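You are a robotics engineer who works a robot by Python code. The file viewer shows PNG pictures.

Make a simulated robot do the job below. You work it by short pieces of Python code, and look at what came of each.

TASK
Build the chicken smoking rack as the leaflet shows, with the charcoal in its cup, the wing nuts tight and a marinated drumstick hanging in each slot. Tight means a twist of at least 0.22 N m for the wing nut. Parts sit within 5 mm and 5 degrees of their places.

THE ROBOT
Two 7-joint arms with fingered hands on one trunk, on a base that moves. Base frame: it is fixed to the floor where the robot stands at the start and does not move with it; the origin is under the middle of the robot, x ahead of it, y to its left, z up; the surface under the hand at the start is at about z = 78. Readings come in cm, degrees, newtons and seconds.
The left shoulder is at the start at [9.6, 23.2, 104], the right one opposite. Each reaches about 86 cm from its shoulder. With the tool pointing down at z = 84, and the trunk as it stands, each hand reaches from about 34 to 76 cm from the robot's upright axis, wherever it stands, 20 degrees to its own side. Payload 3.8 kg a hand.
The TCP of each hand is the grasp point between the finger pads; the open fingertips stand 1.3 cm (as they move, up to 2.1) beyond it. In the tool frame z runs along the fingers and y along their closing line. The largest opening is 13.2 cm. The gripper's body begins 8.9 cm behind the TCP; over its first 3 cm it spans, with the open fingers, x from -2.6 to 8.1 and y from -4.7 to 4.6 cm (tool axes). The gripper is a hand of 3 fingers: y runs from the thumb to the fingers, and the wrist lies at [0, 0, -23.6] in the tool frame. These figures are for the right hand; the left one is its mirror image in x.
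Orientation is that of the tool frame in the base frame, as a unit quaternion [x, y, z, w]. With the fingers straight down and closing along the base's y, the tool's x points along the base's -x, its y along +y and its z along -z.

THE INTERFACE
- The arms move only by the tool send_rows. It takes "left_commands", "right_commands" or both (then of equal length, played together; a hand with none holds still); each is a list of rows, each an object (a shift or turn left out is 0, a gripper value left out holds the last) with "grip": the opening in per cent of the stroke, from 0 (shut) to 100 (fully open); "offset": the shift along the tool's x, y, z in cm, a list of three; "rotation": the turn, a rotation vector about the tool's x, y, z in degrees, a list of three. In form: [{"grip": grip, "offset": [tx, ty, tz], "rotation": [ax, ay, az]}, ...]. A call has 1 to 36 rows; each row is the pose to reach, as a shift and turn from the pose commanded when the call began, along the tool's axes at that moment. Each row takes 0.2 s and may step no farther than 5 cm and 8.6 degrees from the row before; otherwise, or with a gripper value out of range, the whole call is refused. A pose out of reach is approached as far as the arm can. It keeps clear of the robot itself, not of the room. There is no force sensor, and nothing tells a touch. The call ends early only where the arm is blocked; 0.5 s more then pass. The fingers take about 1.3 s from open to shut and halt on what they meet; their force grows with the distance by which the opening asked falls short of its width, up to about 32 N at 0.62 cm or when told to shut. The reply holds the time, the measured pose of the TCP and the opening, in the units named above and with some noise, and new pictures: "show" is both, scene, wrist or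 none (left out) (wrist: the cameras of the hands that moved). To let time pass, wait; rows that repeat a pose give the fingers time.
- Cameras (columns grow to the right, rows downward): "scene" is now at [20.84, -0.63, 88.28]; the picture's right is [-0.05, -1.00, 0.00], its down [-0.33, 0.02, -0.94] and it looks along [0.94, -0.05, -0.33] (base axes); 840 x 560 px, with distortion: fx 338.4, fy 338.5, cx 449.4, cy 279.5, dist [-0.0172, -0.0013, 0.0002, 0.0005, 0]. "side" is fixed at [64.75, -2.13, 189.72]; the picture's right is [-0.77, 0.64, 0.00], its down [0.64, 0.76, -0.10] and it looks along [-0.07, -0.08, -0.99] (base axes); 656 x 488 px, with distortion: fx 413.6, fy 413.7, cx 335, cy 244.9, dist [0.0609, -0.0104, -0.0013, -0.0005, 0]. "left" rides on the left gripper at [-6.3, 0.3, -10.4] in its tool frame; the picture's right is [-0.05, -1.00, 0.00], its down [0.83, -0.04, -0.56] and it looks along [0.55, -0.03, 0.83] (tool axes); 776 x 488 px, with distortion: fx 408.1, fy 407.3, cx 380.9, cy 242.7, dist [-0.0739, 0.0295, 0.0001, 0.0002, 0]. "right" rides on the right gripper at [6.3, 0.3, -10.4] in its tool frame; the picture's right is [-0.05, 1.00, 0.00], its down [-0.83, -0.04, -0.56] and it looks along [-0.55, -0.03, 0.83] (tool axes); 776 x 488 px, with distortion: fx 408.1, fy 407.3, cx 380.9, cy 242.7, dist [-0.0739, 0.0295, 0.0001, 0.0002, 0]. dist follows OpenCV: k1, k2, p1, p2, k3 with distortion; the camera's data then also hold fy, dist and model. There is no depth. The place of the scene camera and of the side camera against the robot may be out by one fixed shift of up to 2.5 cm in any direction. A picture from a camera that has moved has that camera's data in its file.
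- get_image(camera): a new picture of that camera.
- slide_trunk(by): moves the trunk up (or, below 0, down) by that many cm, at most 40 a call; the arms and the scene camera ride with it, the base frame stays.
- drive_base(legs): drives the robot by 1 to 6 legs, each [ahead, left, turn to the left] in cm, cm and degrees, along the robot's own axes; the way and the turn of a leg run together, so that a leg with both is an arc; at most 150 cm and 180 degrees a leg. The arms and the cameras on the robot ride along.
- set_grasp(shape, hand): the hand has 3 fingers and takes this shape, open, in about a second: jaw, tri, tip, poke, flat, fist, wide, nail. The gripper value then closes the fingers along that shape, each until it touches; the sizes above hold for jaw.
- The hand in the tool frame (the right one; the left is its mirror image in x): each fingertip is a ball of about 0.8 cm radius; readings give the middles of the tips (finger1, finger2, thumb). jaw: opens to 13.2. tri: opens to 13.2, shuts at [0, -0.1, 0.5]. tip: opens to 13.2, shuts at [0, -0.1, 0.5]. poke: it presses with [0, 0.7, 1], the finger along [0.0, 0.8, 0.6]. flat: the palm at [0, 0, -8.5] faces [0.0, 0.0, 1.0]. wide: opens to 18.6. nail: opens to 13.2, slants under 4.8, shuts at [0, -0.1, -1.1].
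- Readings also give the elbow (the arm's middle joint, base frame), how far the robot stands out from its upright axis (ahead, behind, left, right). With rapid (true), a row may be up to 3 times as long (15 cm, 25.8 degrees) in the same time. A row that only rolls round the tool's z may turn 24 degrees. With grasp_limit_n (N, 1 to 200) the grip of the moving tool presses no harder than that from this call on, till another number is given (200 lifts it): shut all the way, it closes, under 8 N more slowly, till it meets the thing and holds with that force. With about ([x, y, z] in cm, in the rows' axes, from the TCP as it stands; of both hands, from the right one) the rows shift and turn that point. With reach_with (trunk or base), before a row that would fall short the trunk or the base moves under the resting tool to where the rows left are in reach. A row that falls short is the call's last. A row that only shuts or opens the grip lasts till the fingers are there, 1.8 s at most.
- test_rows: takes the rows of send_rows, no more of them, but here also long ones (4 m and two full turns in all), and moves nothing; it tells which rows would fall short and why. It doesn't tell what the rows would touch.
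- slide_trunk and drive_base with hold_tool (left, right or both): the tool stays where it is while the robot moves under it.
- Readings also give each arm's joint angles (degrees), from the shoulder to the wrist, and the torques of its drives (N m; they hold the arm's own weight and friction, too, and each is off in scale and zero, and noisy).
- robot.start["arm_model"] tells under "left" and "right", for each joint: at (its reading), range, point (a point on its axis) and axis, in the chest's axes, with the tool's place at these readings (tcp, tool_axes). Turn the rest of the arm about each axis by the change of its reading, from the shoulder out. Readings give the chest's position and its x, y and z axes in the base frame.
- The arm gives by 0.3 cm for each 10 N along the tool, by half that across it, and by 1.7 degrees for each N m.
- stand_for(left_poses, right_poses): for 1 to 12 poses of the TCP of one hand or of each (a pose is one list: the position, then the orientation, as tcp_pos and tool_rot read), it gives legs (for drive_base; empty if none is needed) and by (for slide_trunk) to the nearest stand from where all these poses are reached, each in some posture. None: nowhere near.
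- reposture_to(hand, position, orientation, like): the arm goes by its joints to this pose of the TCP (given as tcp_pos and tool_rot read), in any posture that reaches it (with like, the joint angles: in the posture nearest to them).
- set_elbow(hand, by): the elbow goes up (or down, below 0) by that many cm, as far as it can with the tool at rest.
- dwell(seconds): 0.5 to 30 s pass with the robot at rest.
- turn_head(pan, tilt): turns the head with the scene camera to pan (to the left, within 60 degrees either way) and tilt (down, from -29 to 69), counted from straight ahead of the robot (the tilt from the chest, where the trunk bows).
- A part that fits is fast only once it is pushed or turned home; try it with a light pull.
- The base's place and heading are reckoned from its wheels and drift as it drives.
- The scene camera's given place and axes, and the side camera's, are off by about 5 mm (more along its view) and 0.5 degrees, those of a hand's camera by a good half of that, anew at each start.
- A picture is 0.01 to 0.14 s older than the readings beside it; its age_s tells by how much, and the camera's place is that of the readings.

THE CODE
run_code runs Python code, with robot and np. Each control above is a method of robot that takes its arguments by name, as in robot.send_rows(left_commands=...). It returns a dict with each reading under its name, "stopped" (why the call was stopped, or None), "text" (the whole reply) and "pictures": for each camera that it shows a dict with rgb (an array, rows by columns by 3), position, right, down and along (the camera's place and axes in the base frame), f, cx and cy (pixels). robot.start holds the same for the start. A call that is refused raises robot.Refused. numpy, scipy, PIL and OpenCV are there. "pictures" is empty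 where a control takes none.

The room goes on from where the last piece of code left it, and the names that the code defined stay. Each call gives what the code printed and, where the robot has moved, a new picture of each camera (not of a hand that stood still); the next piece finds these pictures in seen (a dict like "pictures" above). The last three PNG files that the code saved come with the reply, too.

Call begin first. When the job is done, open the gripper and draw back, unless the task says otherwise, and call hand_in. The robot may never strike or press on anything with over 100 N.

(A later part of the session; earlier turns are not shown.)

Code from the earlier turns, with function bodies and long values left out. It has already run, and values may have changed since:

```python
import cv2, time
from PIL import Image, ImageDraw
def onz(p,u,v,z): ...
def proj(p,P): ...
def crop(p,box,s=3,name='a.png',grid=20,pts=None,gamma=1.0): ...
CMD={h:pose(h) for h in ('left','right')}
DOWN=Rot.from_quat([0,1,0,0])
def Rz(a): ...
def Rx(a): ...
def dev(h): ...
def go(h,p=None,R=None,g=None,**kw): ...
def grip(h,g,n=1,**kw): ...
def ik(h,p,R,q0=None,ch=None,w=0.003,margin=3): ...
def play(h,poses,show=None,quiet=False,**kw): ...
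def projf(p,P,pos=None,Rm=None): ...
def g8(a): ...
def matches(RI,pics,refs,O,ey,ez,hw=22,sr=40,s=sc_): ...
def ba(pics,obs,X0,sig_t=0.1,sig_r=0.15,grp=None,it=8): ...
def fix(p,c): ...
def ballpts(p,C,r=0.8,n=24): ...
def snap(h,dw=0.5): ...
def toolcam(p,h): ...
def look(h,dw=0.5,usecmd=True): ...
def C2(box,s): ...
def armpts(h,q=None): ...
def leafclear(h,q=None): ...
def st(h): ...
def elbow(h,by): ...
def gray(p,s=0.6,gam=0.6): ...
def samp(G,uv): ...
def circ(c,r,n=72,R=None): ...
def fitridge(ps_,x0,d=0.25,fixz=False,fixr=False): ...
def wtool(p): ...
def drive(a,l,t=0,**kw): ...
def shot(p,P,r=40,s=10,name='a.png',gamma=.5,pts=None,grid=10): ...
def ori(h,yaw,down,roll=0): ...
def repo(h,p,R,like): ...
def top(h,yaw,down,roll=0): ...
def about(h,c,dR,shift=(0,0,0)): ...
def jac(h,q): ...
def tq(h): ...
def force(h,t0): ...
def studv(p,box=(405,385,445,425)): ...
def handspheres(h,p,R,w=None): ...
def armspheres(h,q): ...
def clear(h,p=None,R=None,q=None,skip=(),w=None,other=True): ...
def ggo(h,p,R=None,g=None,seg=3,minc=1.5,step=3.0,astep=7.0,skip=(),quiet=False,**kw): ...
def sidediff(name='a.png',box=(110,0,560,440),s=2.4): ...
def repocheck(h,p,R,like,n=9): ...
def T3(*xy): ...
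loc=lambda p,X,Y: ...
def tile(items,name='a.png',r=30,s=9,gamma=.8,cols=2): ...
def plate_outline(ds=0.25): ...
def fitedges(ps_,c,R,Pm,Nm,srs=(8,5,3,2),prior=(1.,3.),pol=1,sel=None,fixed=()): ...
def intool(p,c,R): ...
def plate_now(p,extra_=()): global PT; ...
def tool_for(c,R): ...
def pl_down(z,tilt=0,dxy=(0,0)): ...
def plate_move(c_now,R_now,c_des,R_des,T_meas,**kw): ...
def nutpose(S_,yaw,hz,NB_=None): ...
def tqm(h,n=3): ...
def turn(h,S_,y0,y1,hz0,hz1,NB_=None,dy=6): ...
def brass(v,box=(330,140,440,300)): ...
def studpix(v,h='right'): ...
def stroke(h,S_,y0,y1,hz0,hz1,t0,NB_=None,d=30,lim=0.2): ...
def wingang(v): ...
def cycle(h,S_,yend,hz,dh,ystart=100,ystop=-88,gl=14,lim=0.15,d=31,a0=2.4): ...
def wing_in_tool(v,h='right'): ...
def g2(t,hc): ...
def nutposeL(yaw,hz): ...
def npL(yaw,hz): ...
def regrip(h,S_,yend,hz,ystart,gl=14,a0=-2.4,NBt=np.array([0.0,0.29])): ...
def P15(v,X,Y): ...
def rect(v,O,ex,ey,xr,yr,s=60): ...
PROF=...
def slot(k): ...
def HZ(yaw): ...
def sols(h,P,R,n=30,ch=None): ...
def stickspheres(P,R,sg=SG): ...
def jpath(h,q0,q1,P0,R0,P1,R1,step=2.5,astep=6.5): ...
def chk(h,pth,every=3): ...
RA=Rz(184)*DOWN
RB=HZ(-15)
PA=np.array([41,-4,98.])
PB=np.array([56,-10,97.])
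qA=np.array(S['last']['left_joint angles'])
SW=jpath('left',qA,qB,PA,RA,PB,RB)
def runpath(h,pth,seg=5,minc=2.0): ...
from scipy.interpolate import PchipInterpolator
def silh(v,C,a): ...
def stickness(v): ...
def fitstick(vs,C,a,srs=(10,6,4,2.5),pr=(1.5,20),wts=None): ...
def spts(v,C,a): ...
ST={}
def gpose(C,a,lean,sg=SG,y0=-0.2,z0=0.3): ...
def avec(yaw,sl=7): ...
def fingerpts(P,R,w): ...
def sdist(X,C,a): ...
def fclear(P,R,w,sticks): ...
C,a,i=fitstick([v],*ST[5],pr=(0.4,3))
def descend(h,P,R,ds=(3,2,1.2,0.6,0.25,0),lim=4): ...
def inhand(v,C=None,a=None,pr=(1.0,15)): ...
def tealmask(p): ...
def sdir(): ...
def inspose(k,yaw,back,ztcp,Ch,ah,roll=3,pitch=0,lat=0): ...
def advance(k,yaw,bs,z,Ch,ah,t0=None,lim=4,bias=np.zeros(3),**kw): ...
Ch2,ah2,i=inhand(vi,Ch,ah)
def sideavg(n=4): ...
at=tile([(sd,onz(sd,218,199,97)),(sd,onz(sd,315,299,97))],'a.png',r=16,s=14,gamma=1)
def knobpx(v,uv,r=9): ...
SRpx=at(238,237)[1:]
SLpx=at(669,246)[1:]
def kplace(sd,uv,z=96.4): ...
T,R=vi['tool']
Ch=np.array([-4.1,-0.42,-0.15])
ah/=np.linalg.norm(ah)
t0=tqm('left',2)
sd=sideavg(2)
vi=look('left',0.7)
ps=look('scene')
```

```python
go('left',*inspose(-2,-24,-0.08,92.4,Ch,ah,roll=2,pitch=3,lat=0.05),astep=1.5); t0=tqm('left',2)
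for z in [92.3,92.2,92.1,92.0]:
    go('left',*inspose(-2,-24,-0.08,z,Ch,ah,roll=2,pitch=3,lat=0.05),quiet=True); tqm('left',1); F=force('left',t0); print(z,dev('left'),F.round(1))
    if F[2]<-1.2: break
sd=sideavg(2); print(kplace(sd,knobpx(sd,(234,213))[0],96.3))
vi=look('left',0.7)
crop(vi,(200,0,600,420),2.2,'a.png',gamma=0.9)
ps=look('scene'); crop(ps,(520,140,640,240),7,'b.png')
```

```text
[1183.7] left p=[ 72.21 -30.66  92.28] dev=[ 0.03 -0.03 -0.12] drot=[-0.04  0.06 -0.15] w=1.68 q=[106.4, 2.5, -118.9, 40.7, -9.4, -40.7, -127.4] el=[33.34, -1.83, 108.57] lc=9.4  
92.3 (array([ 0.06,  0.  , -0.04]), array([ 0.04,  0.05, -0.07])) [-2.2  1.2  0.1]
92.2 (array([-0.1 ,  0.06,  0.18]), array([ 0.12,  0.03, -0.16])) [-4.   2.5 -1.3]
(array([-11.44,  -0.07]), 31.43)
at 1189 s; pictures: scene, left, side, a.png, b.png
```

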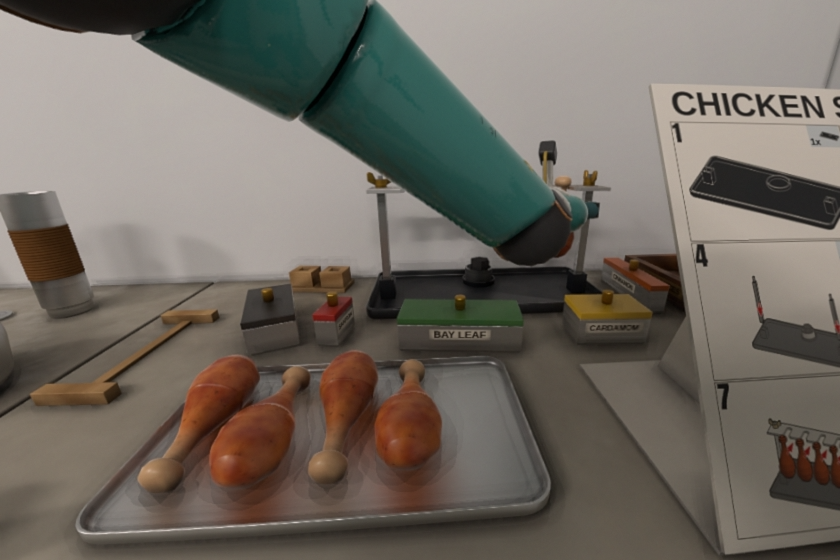

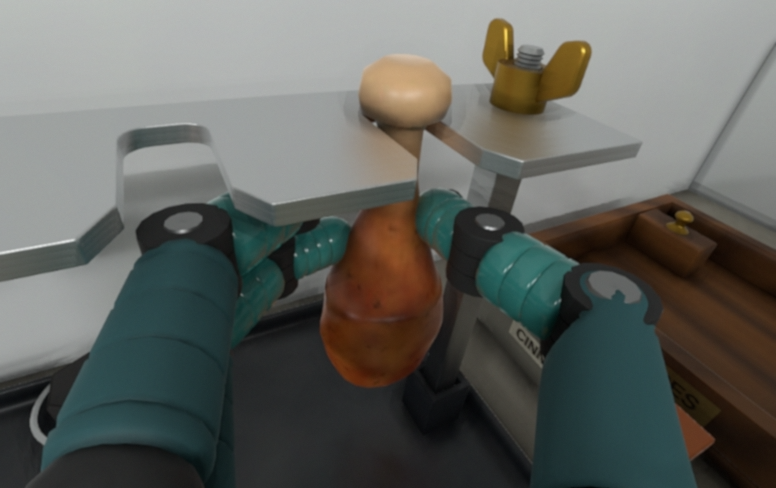

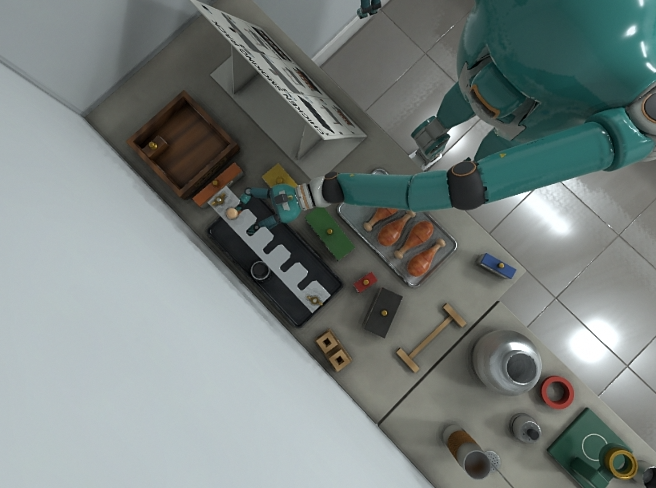

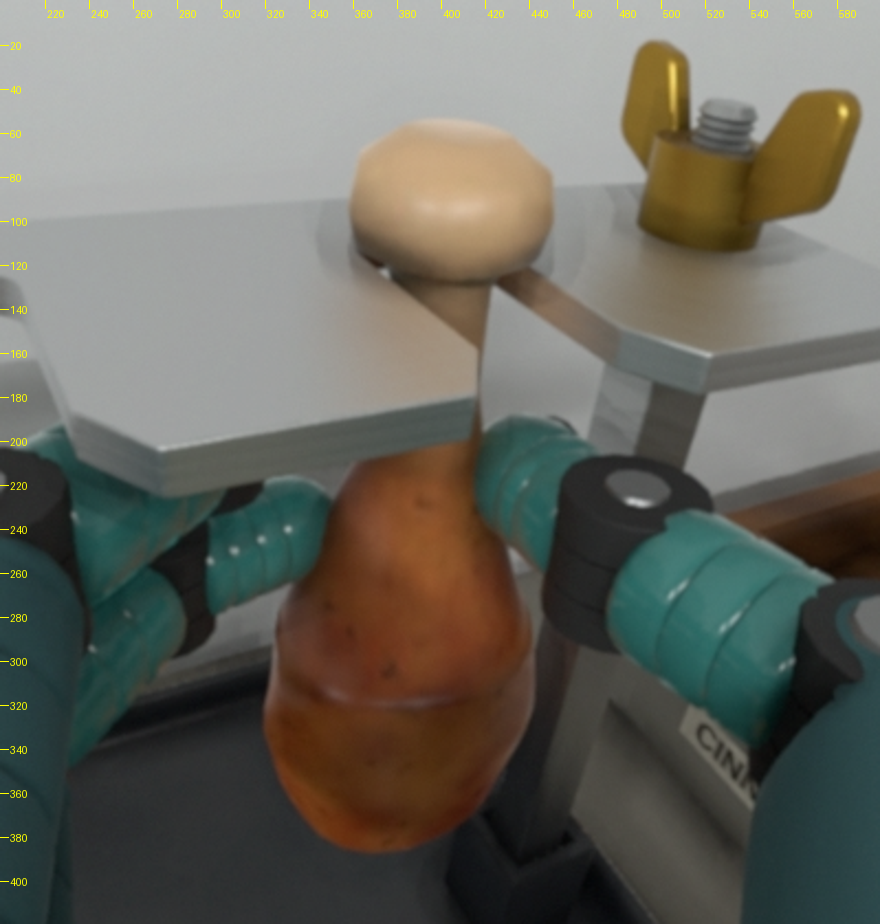

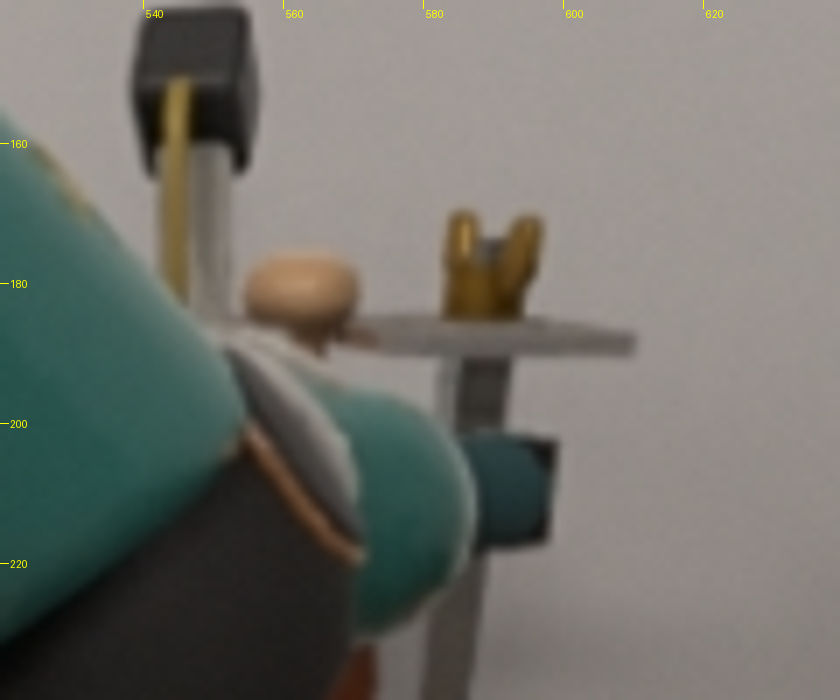

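```python
def release(gs=(14,17,20,23.5,27)):
    P,R=CMD['left']; play('left',[(P,R,g) for g in gs],quiet=True); st('left')
release()
vr=look('left',1.5)
P,R=CMD['left']; go('left',P+R.apply([0,0,-3]),R,step=0.7); go('left',P+R.apply([0,0,-7])+[0,0,0.5],R,step=1.5)
vs=look('left',2.0)
sd=sideavg(2); print(kplace(sd,knobpx(sd,(232,213))[0],96.3))
ims=[np.array(crop(w,(180,0,600,488),1.4,'tmp_.jpg',gamma=0.9)) for w in [vr,vs]]
Image.fromarray(np.hstack(ims)).save('a.png')
```

```text
[1190.8] left p=[ 72.24 -30.61  92.25] dev=[0.06 0.02 0.05] drot=[ 0.02 -0.04 -0.21] w=3.47 q=[106.2, 2.3, -119.0, 40.2, -9.7, -40.4, -127.1] el=[32.97, -1.48, 108.21] lc=9.5  
[1193.6] left p=[ 69.55 -29.4   92.41] dev=[0.11 0.01 0.05] drot=[-0.04  0.06 -0.15] w=3.52 q=[109.9, 7.6, -120.5, 55.9, -7.7, -49.8, -127.2] el=[34.5, 0.16, 110.86] lc=9.9  
[1194.7] left p=[ 65.74 -27.87  93.33] dev=[-0.06 -0.08  0.26] drot=[ 0.02 -0.04 -0.21] w=3.52 q=[113.3, 13.3, -120.1, 72.3, -6.8, -59.5, -128.7] el=[35.33, 2.86, 113.86] lc=10.6  
(array([-11.44,  -0.09]), 31.43)
at 1198 s; pictures: scene, left, side, a.png
```

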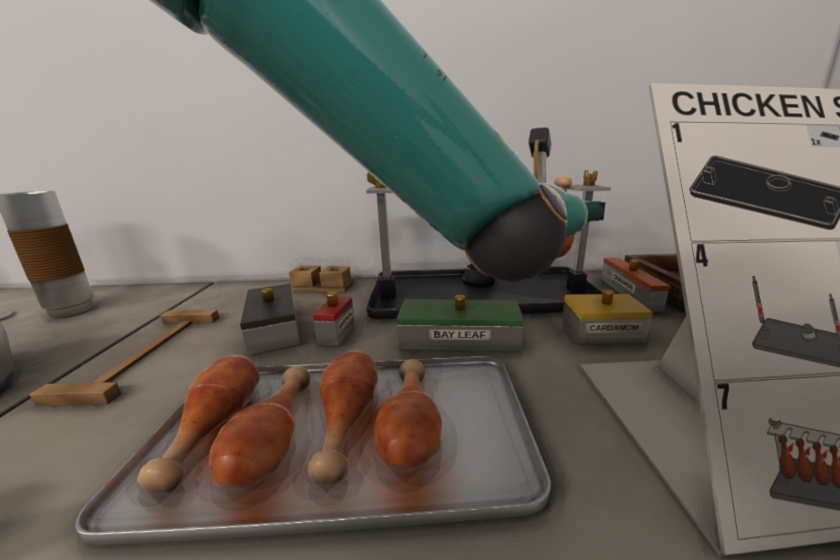

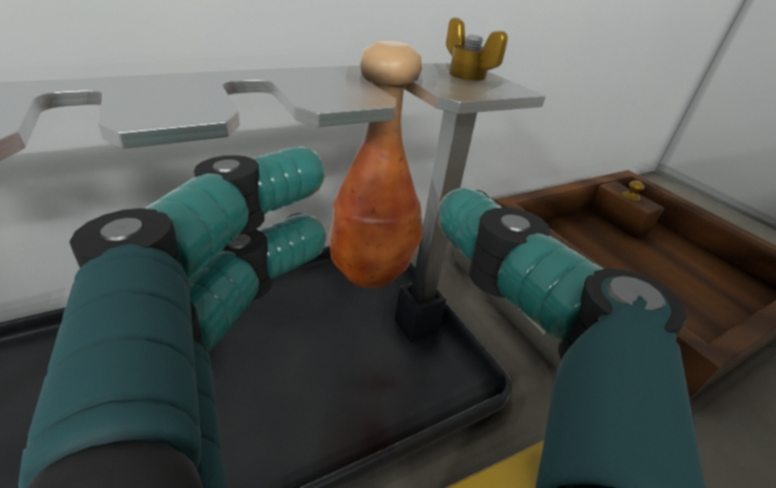

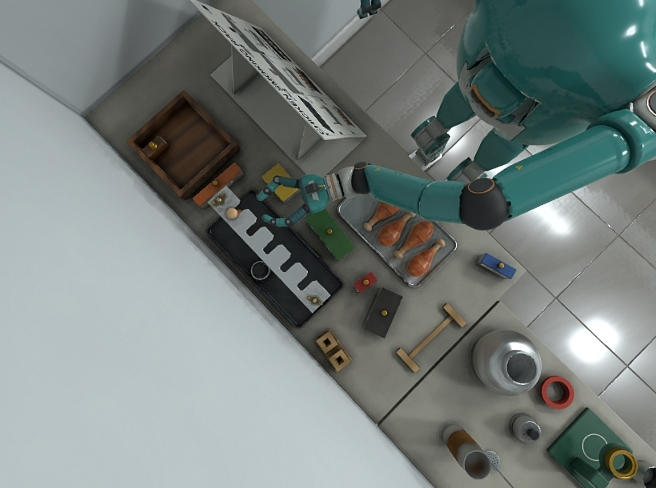

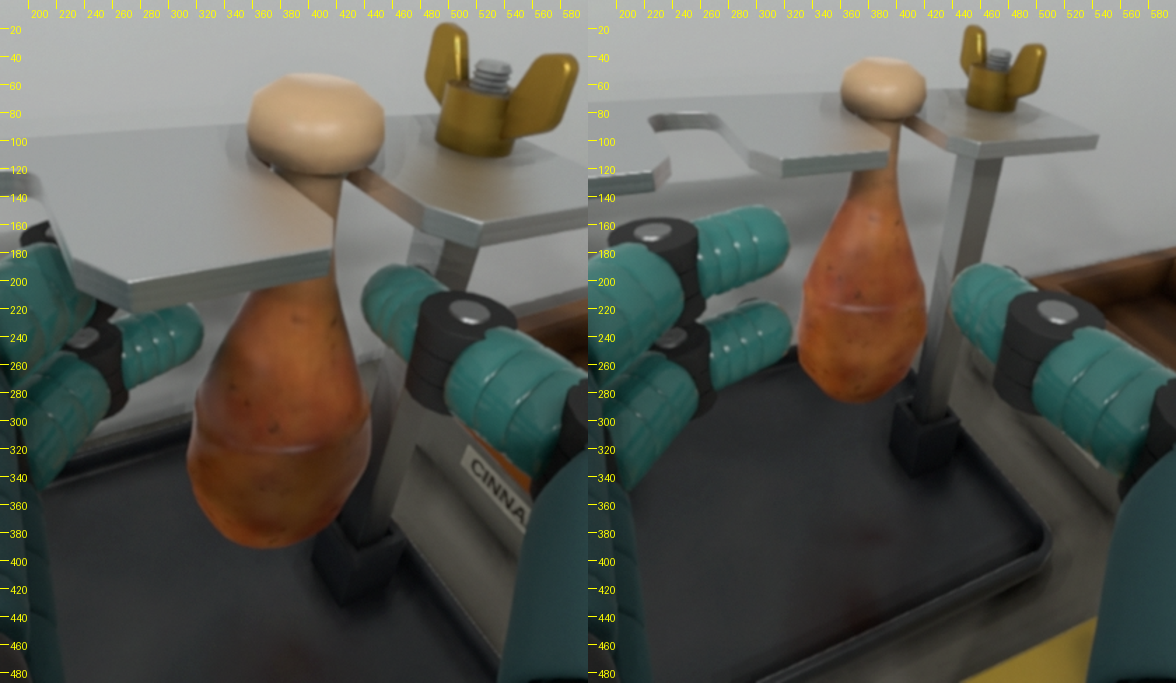

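```python
ggo('left',np.array([62,-20,94.]),Rz(-35)*HZ(0),g=55,skip=('clutter',))
ggo('left',np.array([62,-22,94.]),Rz(-55)*HZ(0),skip=('clutter',))
vt=look('left',1.0)
C,a,i=fitstick([vr,vs,vt],slot(-2)+[0,0,0.75],[0,0,-1]); print(C-slot(-2),a,i)
C,a,i=fitstick([vs,vt],slot(-2)+[0,0,0.75],[0,0,-1]); print(C-slot(-2),a,i)
ims=[]
for w in [vs,vt]:
    u,v=proj(w,C+6*a); ims.append(np.array(crop(w,(int(u)-90,0,int(u)+90,330),3,'tmp_.jpg',gamma=0.9,pts=spts(w,C,a))))
Image.fromarray(np.hstack(ims)).save('a.png')
```

```text
[1198.8] left p=[ 61.91 -20.15  93.85] dev=[-0.09 -0.15 -0.15] drot=[-0.18 -0.03 -0.05] w=7.19 q=[114.2, 29.8, -126.2, 92.7, -28.9, -63.9, -119.7] el=[36.18, 11.7, 116.71] lc=20.2  
     min clearance (1.5, 'plate')
[1198.8] left p=[ 61.91 -20.15  93.85] dev=[-0.09 -0.15 -0.15] drot=[-0.18 -0.03 -0.05] w=7.19 q=[114.2, 29.8, -126.2, 92.7, -28.9, -63.9, -119.7] el=[36.18, 11.7, 116.71] lc=20.2  
Traceback (most recent call last):
  File "code163", line 2, in <module>
    ggo('left',np.array([62,-22,94.]),Rz(-55)*HZ(0),skip=('clutter',))
    ~~~^^^^^^^^^^^^^^^^^^^^^^^^^^^^^^^^^^^^^^^^^^^^^^^^^^^^^^^^^^^^^^^
  File "code67", line 37, in ggo
    if v<minc and v<c0[k]-0.3: st(h); raise RuntimeError(f'predicted clearance {cl} at {c[0]} e={e}')
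                                      ^^^^^^^^^^^^^^^^^^^^^^^^^^^^^^^^^^^^^^^^^^^^^^^^^^^^^^^^^^^^^^^
RuntimeError: predicted clearance {'leaflet': 12.1, 'wall': 15.7, 'jug': 24.4, 'tumbler': 37.3, 'postR': 15.2, 'postL': 12.1, 'plate': 1.4, 'other': 36.1} at [ 62. -22.  94.] e=0.001277397949123061
at 1199 s; pictures: scene, left, side
```

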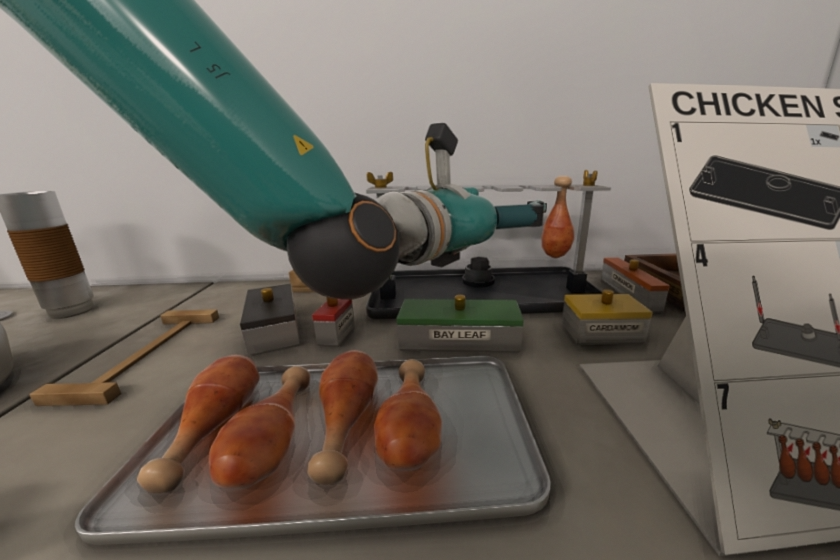

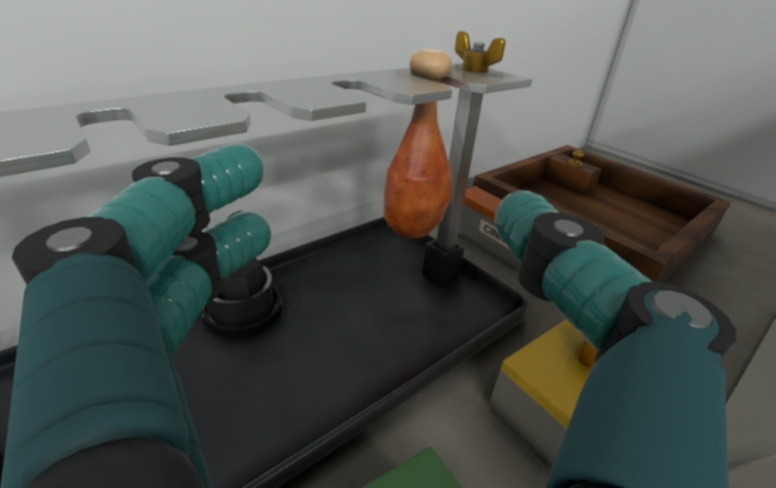

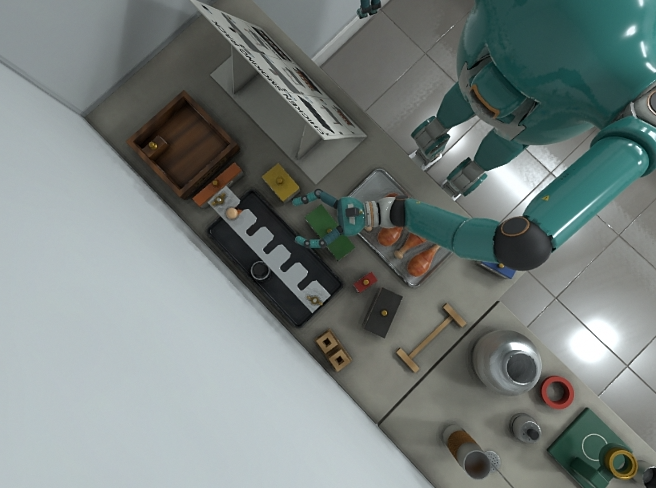

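```python
vt=look('left',1.0); ps=look('scene')
P0=PROF.copy()
for sc in [0.9,0.93,0.96,1.0]:
    RP=PchipInterpolator(P0[:,0],P0[:,1]*sc)
    C,a,i=fitstick([vr,vs,vt],slot(-2)+[0,-0.15,0.7],[0,0,-1],srs=(8,6,4,3),pr=(0.3,20)); print(sc,(C-slot(-2)).round(2),np.degrees(a[:2]).round(1),i)
RP=PchipInterpolator(P0[:,0],P0[:,1]*0.93)
C,a,i=fitstick([vr,vs,vt],slot(-2)+[0,-0.15,0.7],[0,0,-1],srs=(8,6,4,3),pr=(0.3,20))
ims=[]
for w in [vr,vs,vt]:
    u,v=proj(w,C+6*a); ims.append(np.array(crop(w,(int(u)-80,20,int(u)+80,410),2.5,'tmp_.jpg',gamma=0.9,pts=spts(w,C,a))))
Image.fromarray(np.hstack(ims)).save('a.png')
crop(ps,(520,160,620,270),7,'b.png',pts=projf(ps,np.array([C+[0,0,-s] for s in range(0,13)])))
```

```text
0.9 [0.01 0.06 0.81] [ 0.3 -0.4] ([53, 69, 73], 0.97)
0.93 [ 0.12 -0.01  0.74] [ 0.2 -0.3] ([52, 74, 75], 0.81)
0.96 [ 0.23 -0.09  0.68] [0. 0.] ([57, 77, 76], 1.0)
1.0 [ 0.45 -0.21  0.6 ] [0.1 0.4] ([49, 76, 61], 1.01)
at 1200 s; pictures: scene, side, a.png, b.png
```

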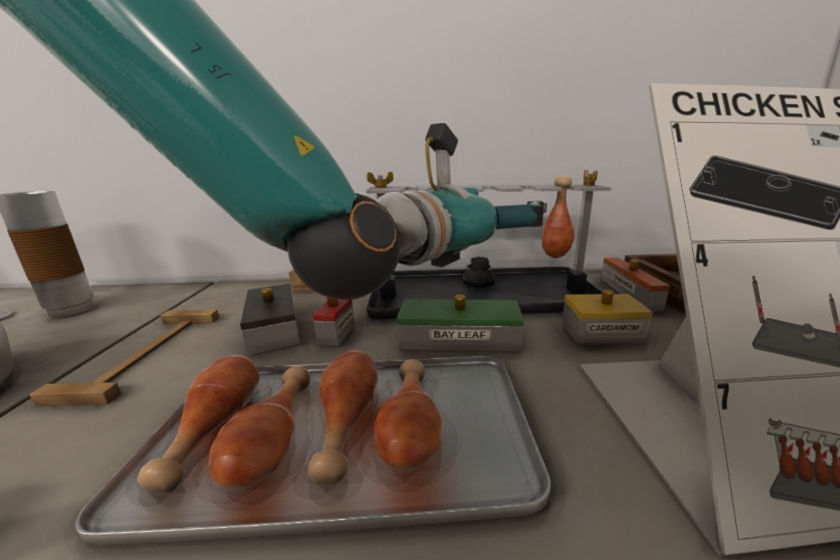

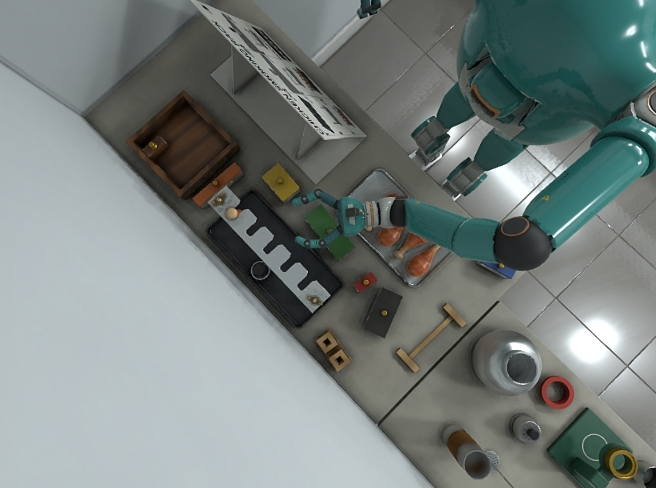

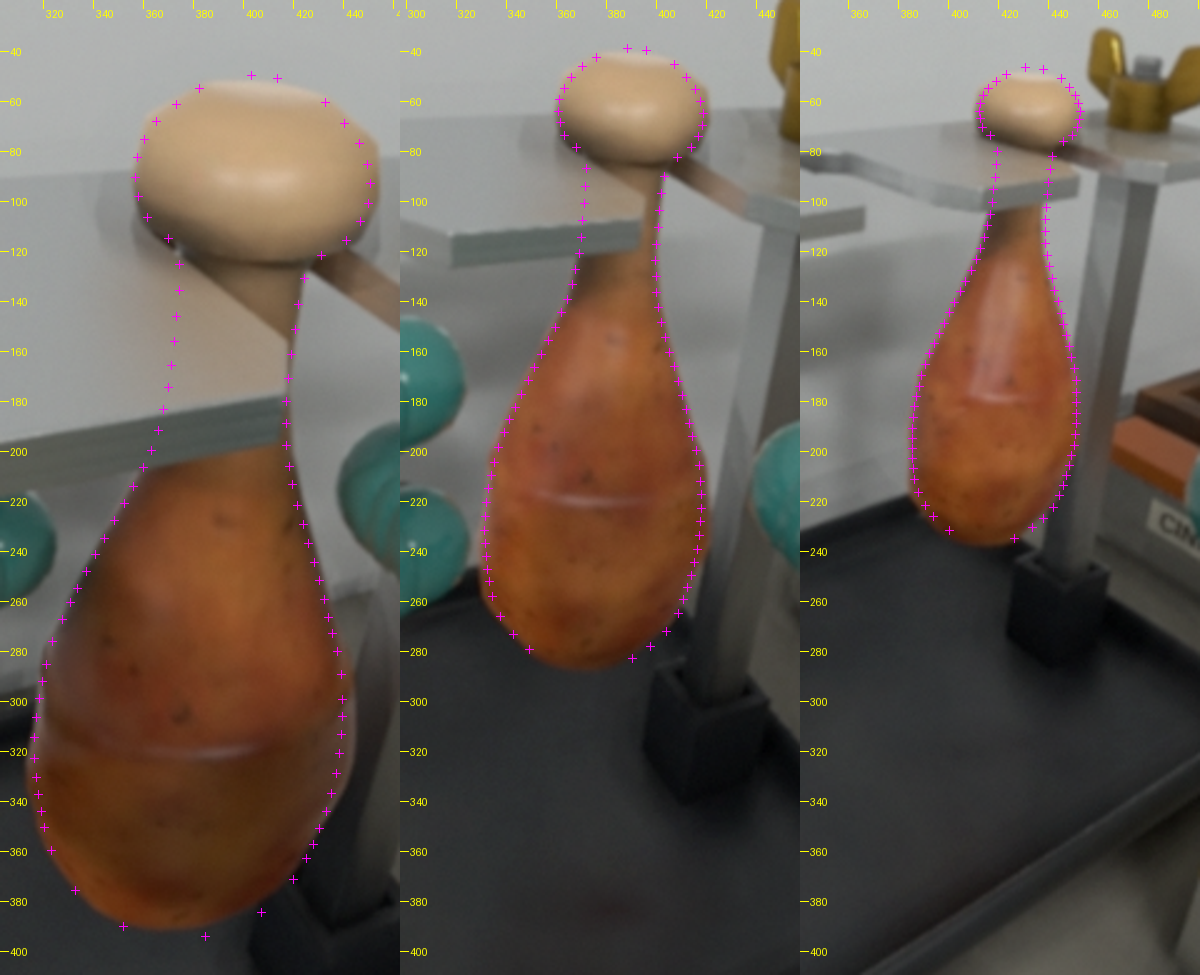

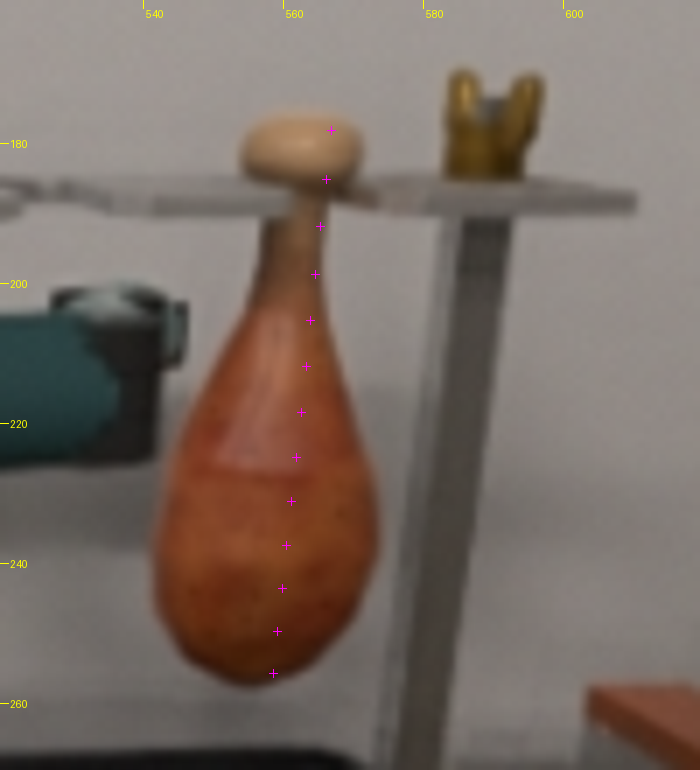

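```python
PROF=P0.copy(); PROF[:,1]*=np.interp(P0[:,0],[0.5,1.0,3.5,6],[0.965,0.91,0.92,0.955]); RP=PchipInterpolator(PROF[:,0],PROF[:,1])
def toA():
    ggo('left',PB,RB,g=26,skip=('clutter',),minc=1.0,quiet=True)
    runpath('left',SW[::-1][1:]+[(PA,RA,qA)],seg=15)
toA(); elbow('left',8)
v=look('left',1.0); ps=look('scene'); print(clear('left'))
for k in [4,3,2,1]:
    C,a,i=fitstick([v],*ST[k],srs=(6,4,2.5),pr=(0.15,2)); print(k,C.round(2),ST[k][0].round(2),a.round(2),i)
for lean in [15,20,25]:
    P,R=gpose(*ST[4],lean,y0=-0.25,z0=0.45); print(lean,P); fclear(P,R,3.2,{k:ST[k] for k in (4,3)})
    for q0 in [[114,21,-105,72,106,-84,164],[130,10,-135,72,140,-65,150]]:
        q,e=ik('left',P,R,q0); print('     ',q.round(),round(e,2),armpts('left',q)[1].round())
crop(v,(100,0,620,300),2.2,'a.png',pts=np.vstack([spts(v,*ST[k]) for k in (4,3,2,1)]))
```

```text
[101.  51. -85. 114.  39. -94. -87.] clutter 6.7
[102.  52. -61. 110.  96. -99.  -5.] clutter 13.2
[1210.5] left p=[41.09 -3.96 98.05] dev=[0.09 0.04 0.05] drot=[0.11 0.   0.01] w=3.31 q=[122.2, 57.5, -86.6, 110.4, 107.3, -82.0, -8.5] el=[31.93, 24.16, 125.13] lc=25.4  
{'leaflet': 18.5, 'wall': 34.8, 'jug': 27.3, 'tumbler': 37.9, 'clutter': 13.3, 'postR': 38.7, 'postL': 26.7, 'plate': 23.9, 'other': 36.0}
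4 [48.49 -9.86 80.01] [48.66 -9.9  79.68] [-0.99 -0.06  0.14] ([65], 0.5)
3 [37.1  -5.28 79.9 ] [36.93 -5.18 79.68] [0.99 0.07 0.12] ([89], 0.91)
2 [47.22  0.89 80.29] [47.95  1.07 79.68] [-0.99 -0.08  0.14] ([88], 0.69)
1 [36.57  5.77 79.86] [36.24  5.84 79.68] [0.99 0.06 0.1 ] ([82], 0.9)
15 [ 44.55 -10.09  80.69]
   fk [45.57 -7.52 80.74] {4: 1.14, 3: -0.31}
   fm [43.2  -7.71 81.03] {4: 0.24, 3: 0.2}
   th [ 44.6  -12.35  79.63] {4: 0.24, 3: 4.72}
      [ 114.   25. -103.   76.  106.  -80.  164.] 0.0 [ 36.   9. 116.]
      [ 132.   14. -135.   75.  139.  -60.  150.] 0.0 [ 34.   1. 123.]
20 [ 44.56 -10.14  80.7 ]
   fk [45.6  -7.59 80.96] {4: 1.14, 3: -0.12}
   fm [43.23 -7.78 81.25] {4: 0.24, 3: 0.36}
   th [ 44.57 -12.29  79.45] {4: 0.24, 3: 4.69}
      [ 114.   21. -104.   72.  107.  -84.  163.] 0.0 [ 36.   6. 116.]
      [ 131.   11. -135.   71.  140.  -65.  151.] 0.0 [ 33.  -1. 122.]
25 [ 44.56 -10.18  80.7 ]
   fk [45.64 -7.68 81.18] {4: 1.14, 3: 0.02}
   fm [43.26 -7.87 81.47] {4: 0.24, 3: 0.48}
   th [ 44.55 -12.22  79.27] {4: 0.24, 3: 4.65}
      [ 114.   17. -106.   67.  107.  -88.  162.] 0.0 [ 36.   4. 115.]
      [ 130.    7. -136.   66.  140.  -71.  151.] 0.0 [ 33.  -2. 121.]
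at 1212 s; pictures: scene, left, side, a.png
```

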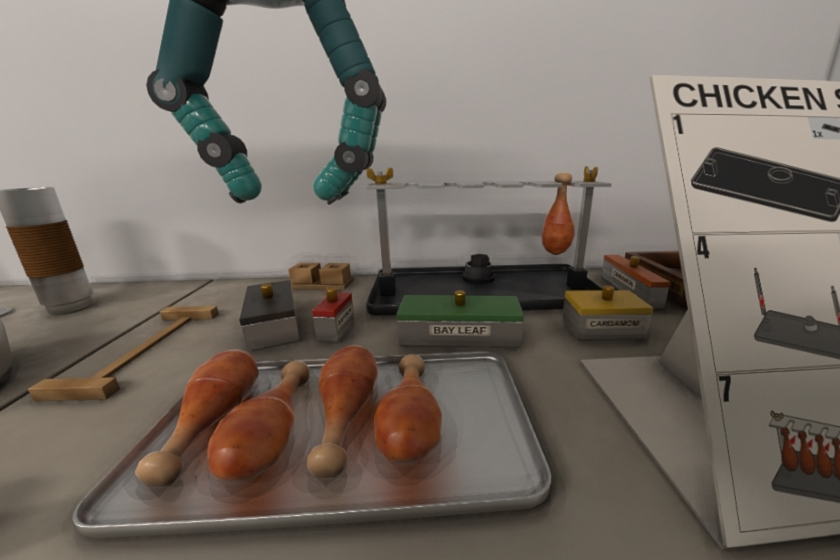

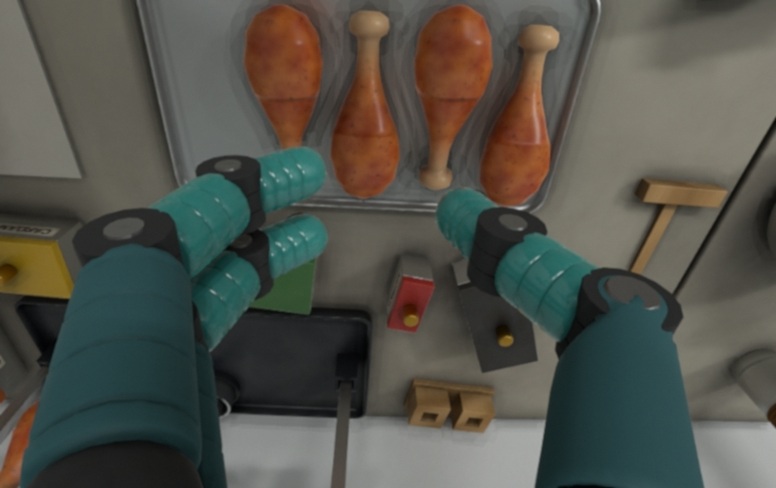

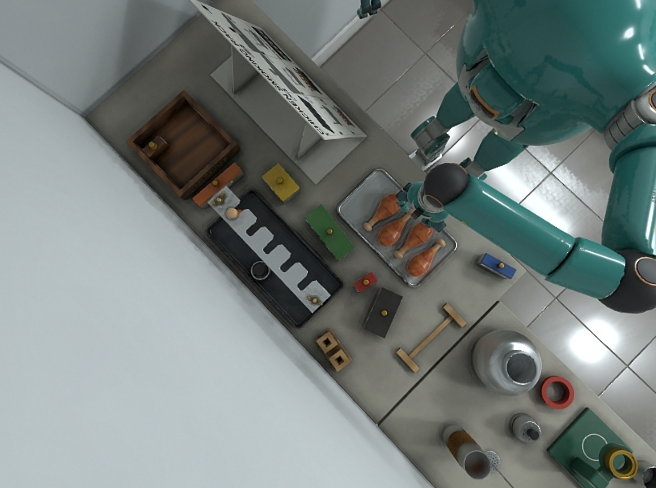

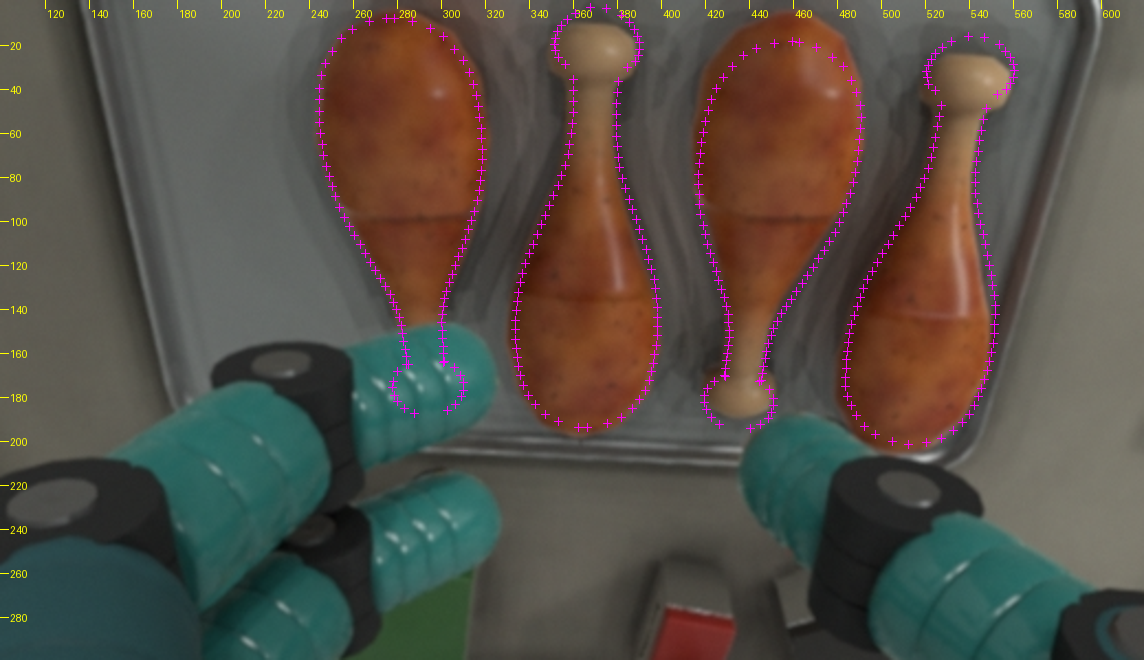

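```python
P4,R4=gpose(*ST[4],22,y0=-0.25,z0=0.45)
ggo('left',np.array([44,-7,96.]),Rz(270)*DOWN,g=24.5,skip=('clutter',))
ggo('left',P4+R4.apply([0,0,-10]),R4,skip=('clutter',))
v1=look('left',1.0)
ggo('left',P4+R4.apply([0,0,-4.5]),R4,skip=('clutter',))
v2=look('left',1.0)
def refit(k,vs):
    C,a,i=fitstick(vs,*ST[k],srs=(12,8,5,3),pr=(0.4,2.5)); print(k,C.round(2),ST[k][0].round(2),a.round(2),i); return C,a
F4=refit(4,[v,v1,v2]); F3=refit(3,[v,v1,v2])
crop(v2,(150,0,620,488),2,'a.png',pts=np.vstack([spts(v2,*F4),spts(v2,*F3)]))
```

```text
[1216.6] left p=[43.91 -7.13 95.99] dev=[-0.09 -0.13 -0.01] drot=[-0.   -0.   -0.08] w=3.15 q=[126.0, 50.5, -94.8, 101.6, 109.4, -76.1, 73.8] el=[33.36, 20.24, 125.83] lc=21.4  
     min clearance (11.8, 'leaflet')
[1221.7] left p=[ 45.89 -13.91  89.76] dev=[-0.09 -0.11 -0.14] drot=[ 0.13 -0.04  0.01] w=3.15 q=[127.7, 15.9, -109.2, 62.8, 120.7, -90.4, 157.1] el=[34.65, 1.54, 121.68] lc=4.9  
     min clearance (3.9, 'leaflet')
[1223.6] left p=[ 45.09 -11.88  84.84] dev=[-0.11 -0.08 -0.  ] drot=[ 0.12  0.01 -0.21] w=3.15 q=[123.8, 17.3, -112.1, 68.4, 118.1, -83.9, 159.7] el=[35.16, 3.03, 119.8] lc=3.5  
     min clearance (4.0, 'leaflet')
4 [48.62 -9.94 79.83] [48.66 -9.9  79.68] [-0.99 -0.07  0.09] ([64, 48, 40], 0.97)
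3 [37.22 -5.3  79.83] [36.93 -5.18 79.68] [0.99 0.07 0.09] ([92, 34, 24], 1.16)
at 1225 s; pictures: scene, left, side, a.png
```

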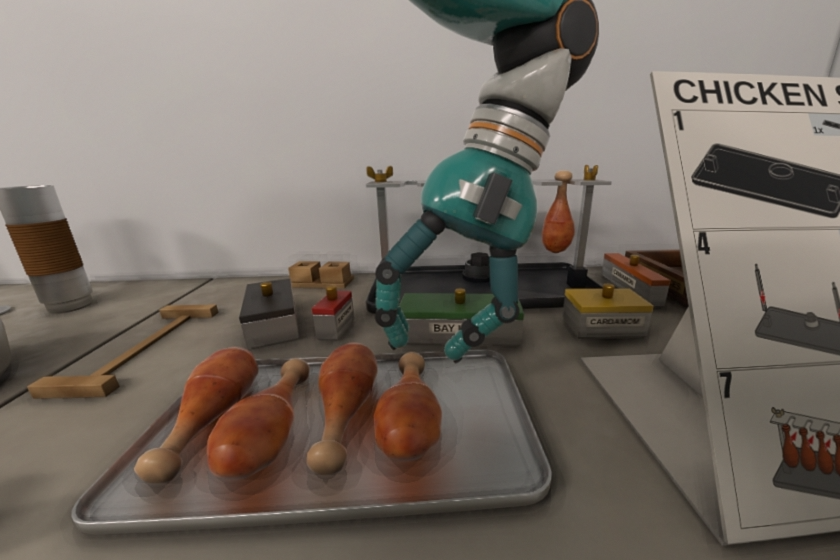

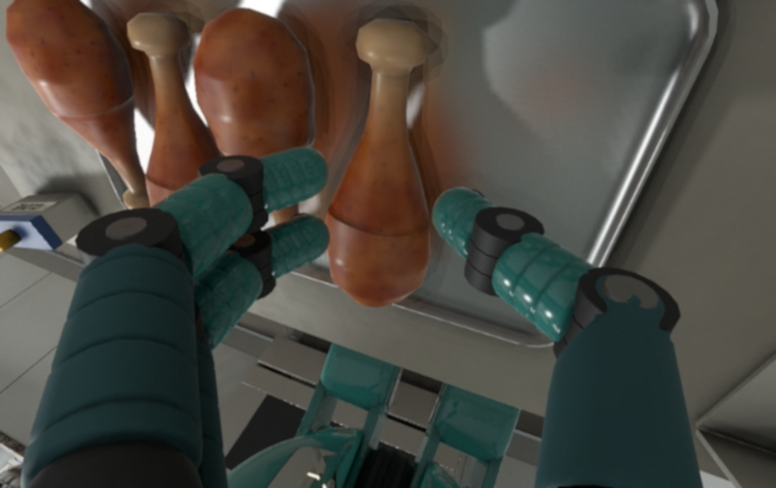

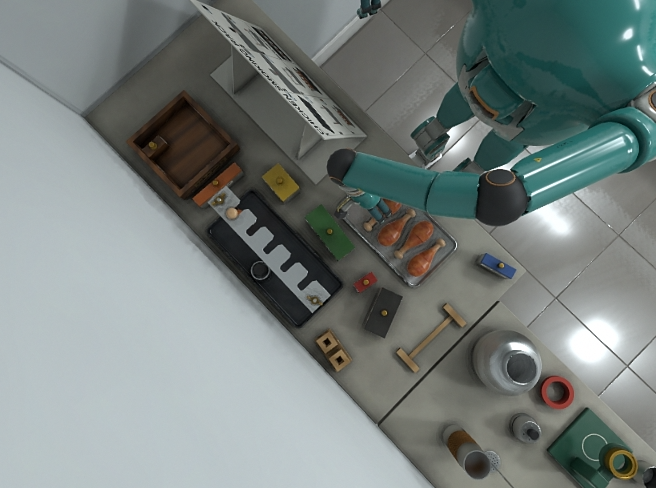

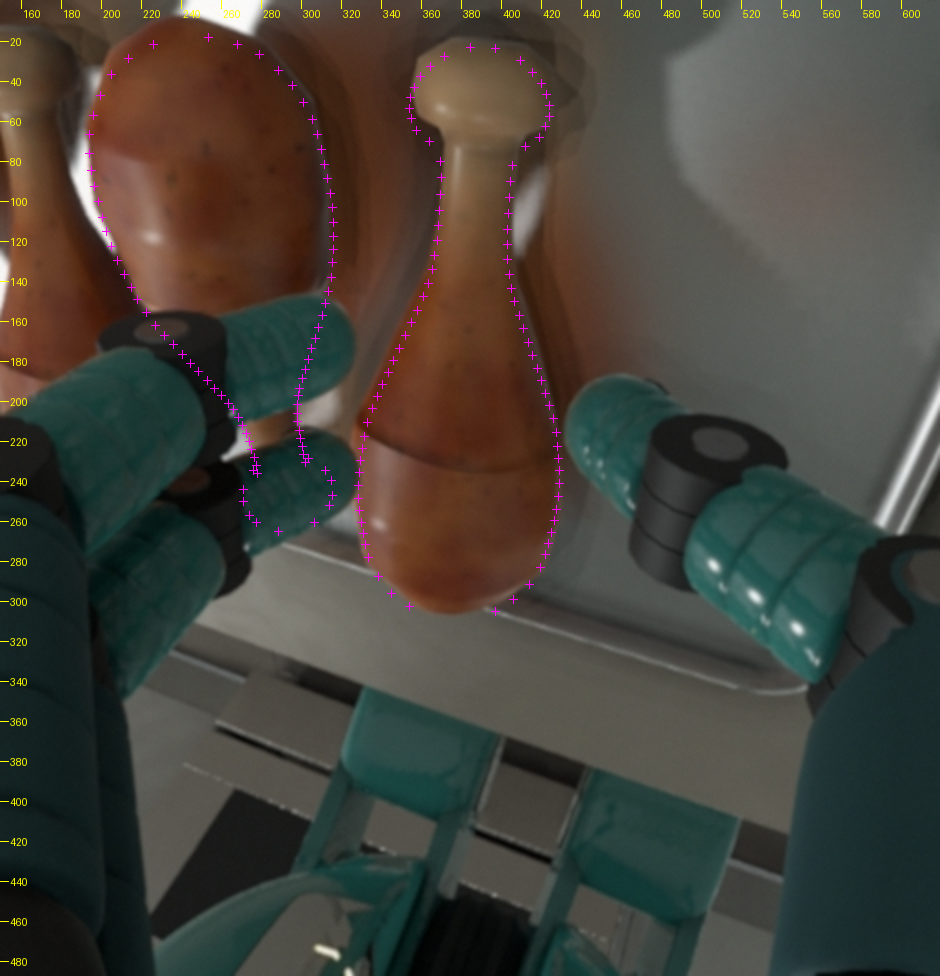

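```python
ST[4]=(np.array([48.72,-9.94,79.75]),avec(184.2,6.2)); ST[3]=(F3[0],avec(4,6.2))
P4,R4=gpose(*ST[4],22,y0=-0.2,z0=0.4); fclear(P4,R4,3.15,{k:ST[k] for k in (4,3)})
t0=descend('left',P4+[0.1,0.08,0],R4)
va=look('left')
grip('left',0,grasp_limit_n=7); grip('left',0,n=2); grip('left',0,n=2,grasp_limit_n=22)
vb=look('left'); print(vb['tips'].round(2).tolist(),force('left',t0))
ims=[np.array(crop(w,(180,0,600,488),1.4,'tmp_.jpg',gamma=0.8)) for w in [va,vb]]
Image.fromarray(np.hstack(ims)).save('a.png')
```

```text
fk [45.67 -7.71 81.01] {4: 1.07, 3: -0.1}
   fm [43.29 -7.88 81.26] {4: 0.17, 3: 0.41}
   th [ 44.61 -12.29  79.33] {4: 0.26, 3: 4.62}
3 [-0.04 -0.03 -0.04] [0. 0. 0.]
2 [ 0.   -0.   -0.04] [0.1 0.2 0.9]
1.2 [-0.02 -0.05 -0.04] [-0.2  0.7  1.7]
0.6 [-0.03 -0.04 -0.08] [ 0.2 -0.3  0.4]
0.25 [ 0.08 -0.02 -0.03] [0.1 1.  0.4]
0 [ 0.13 -0.06  0.06] [-0.3  1.6 -1.5]
[1235.0] left p=[ 44.72 -10.06  80.66] dev=[0.02 0.07 0.01] drot=[-0.05  0.19  0.2 ] w=1.9 q=[120.8, 17.8, -115.2, 71.0, 115.8, -78.7, 161.1] el=[35.85, 3.72, 118.07] lc=5.5  
[1236.0] left p=[ 44.7  -10.09  80.63] dev=[-0.    0.04 -0.02] drot=[-0.05  0.19  0.2 ] w=1.84 q=[120.8, 17.8, -115.2, 70.9, 115.8, -78.7, 161.1] el=[35.78, 3.65, 118.2] lc=5.5  
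[1237.0] left p=[ 44.71 -10.09  80.62] dev=[ 0.01  0.04 -0.03] drot=[-0.05  0.19  0.2 ] w=1.7 q=[120.8, 17.8, -115.2, 71.0, 115.8, -78.7, 161.1] el=[35.37, 3.85, 118.21] lc=5.5  
[[-1.22, 1.09, 0.5], [1.16, 1.94, 0.54], [-0.02, -1.68, 0.4]] [-0.37 -0.26  0.54]
at 1238 s; pictures: scene, left, side, a.png
```

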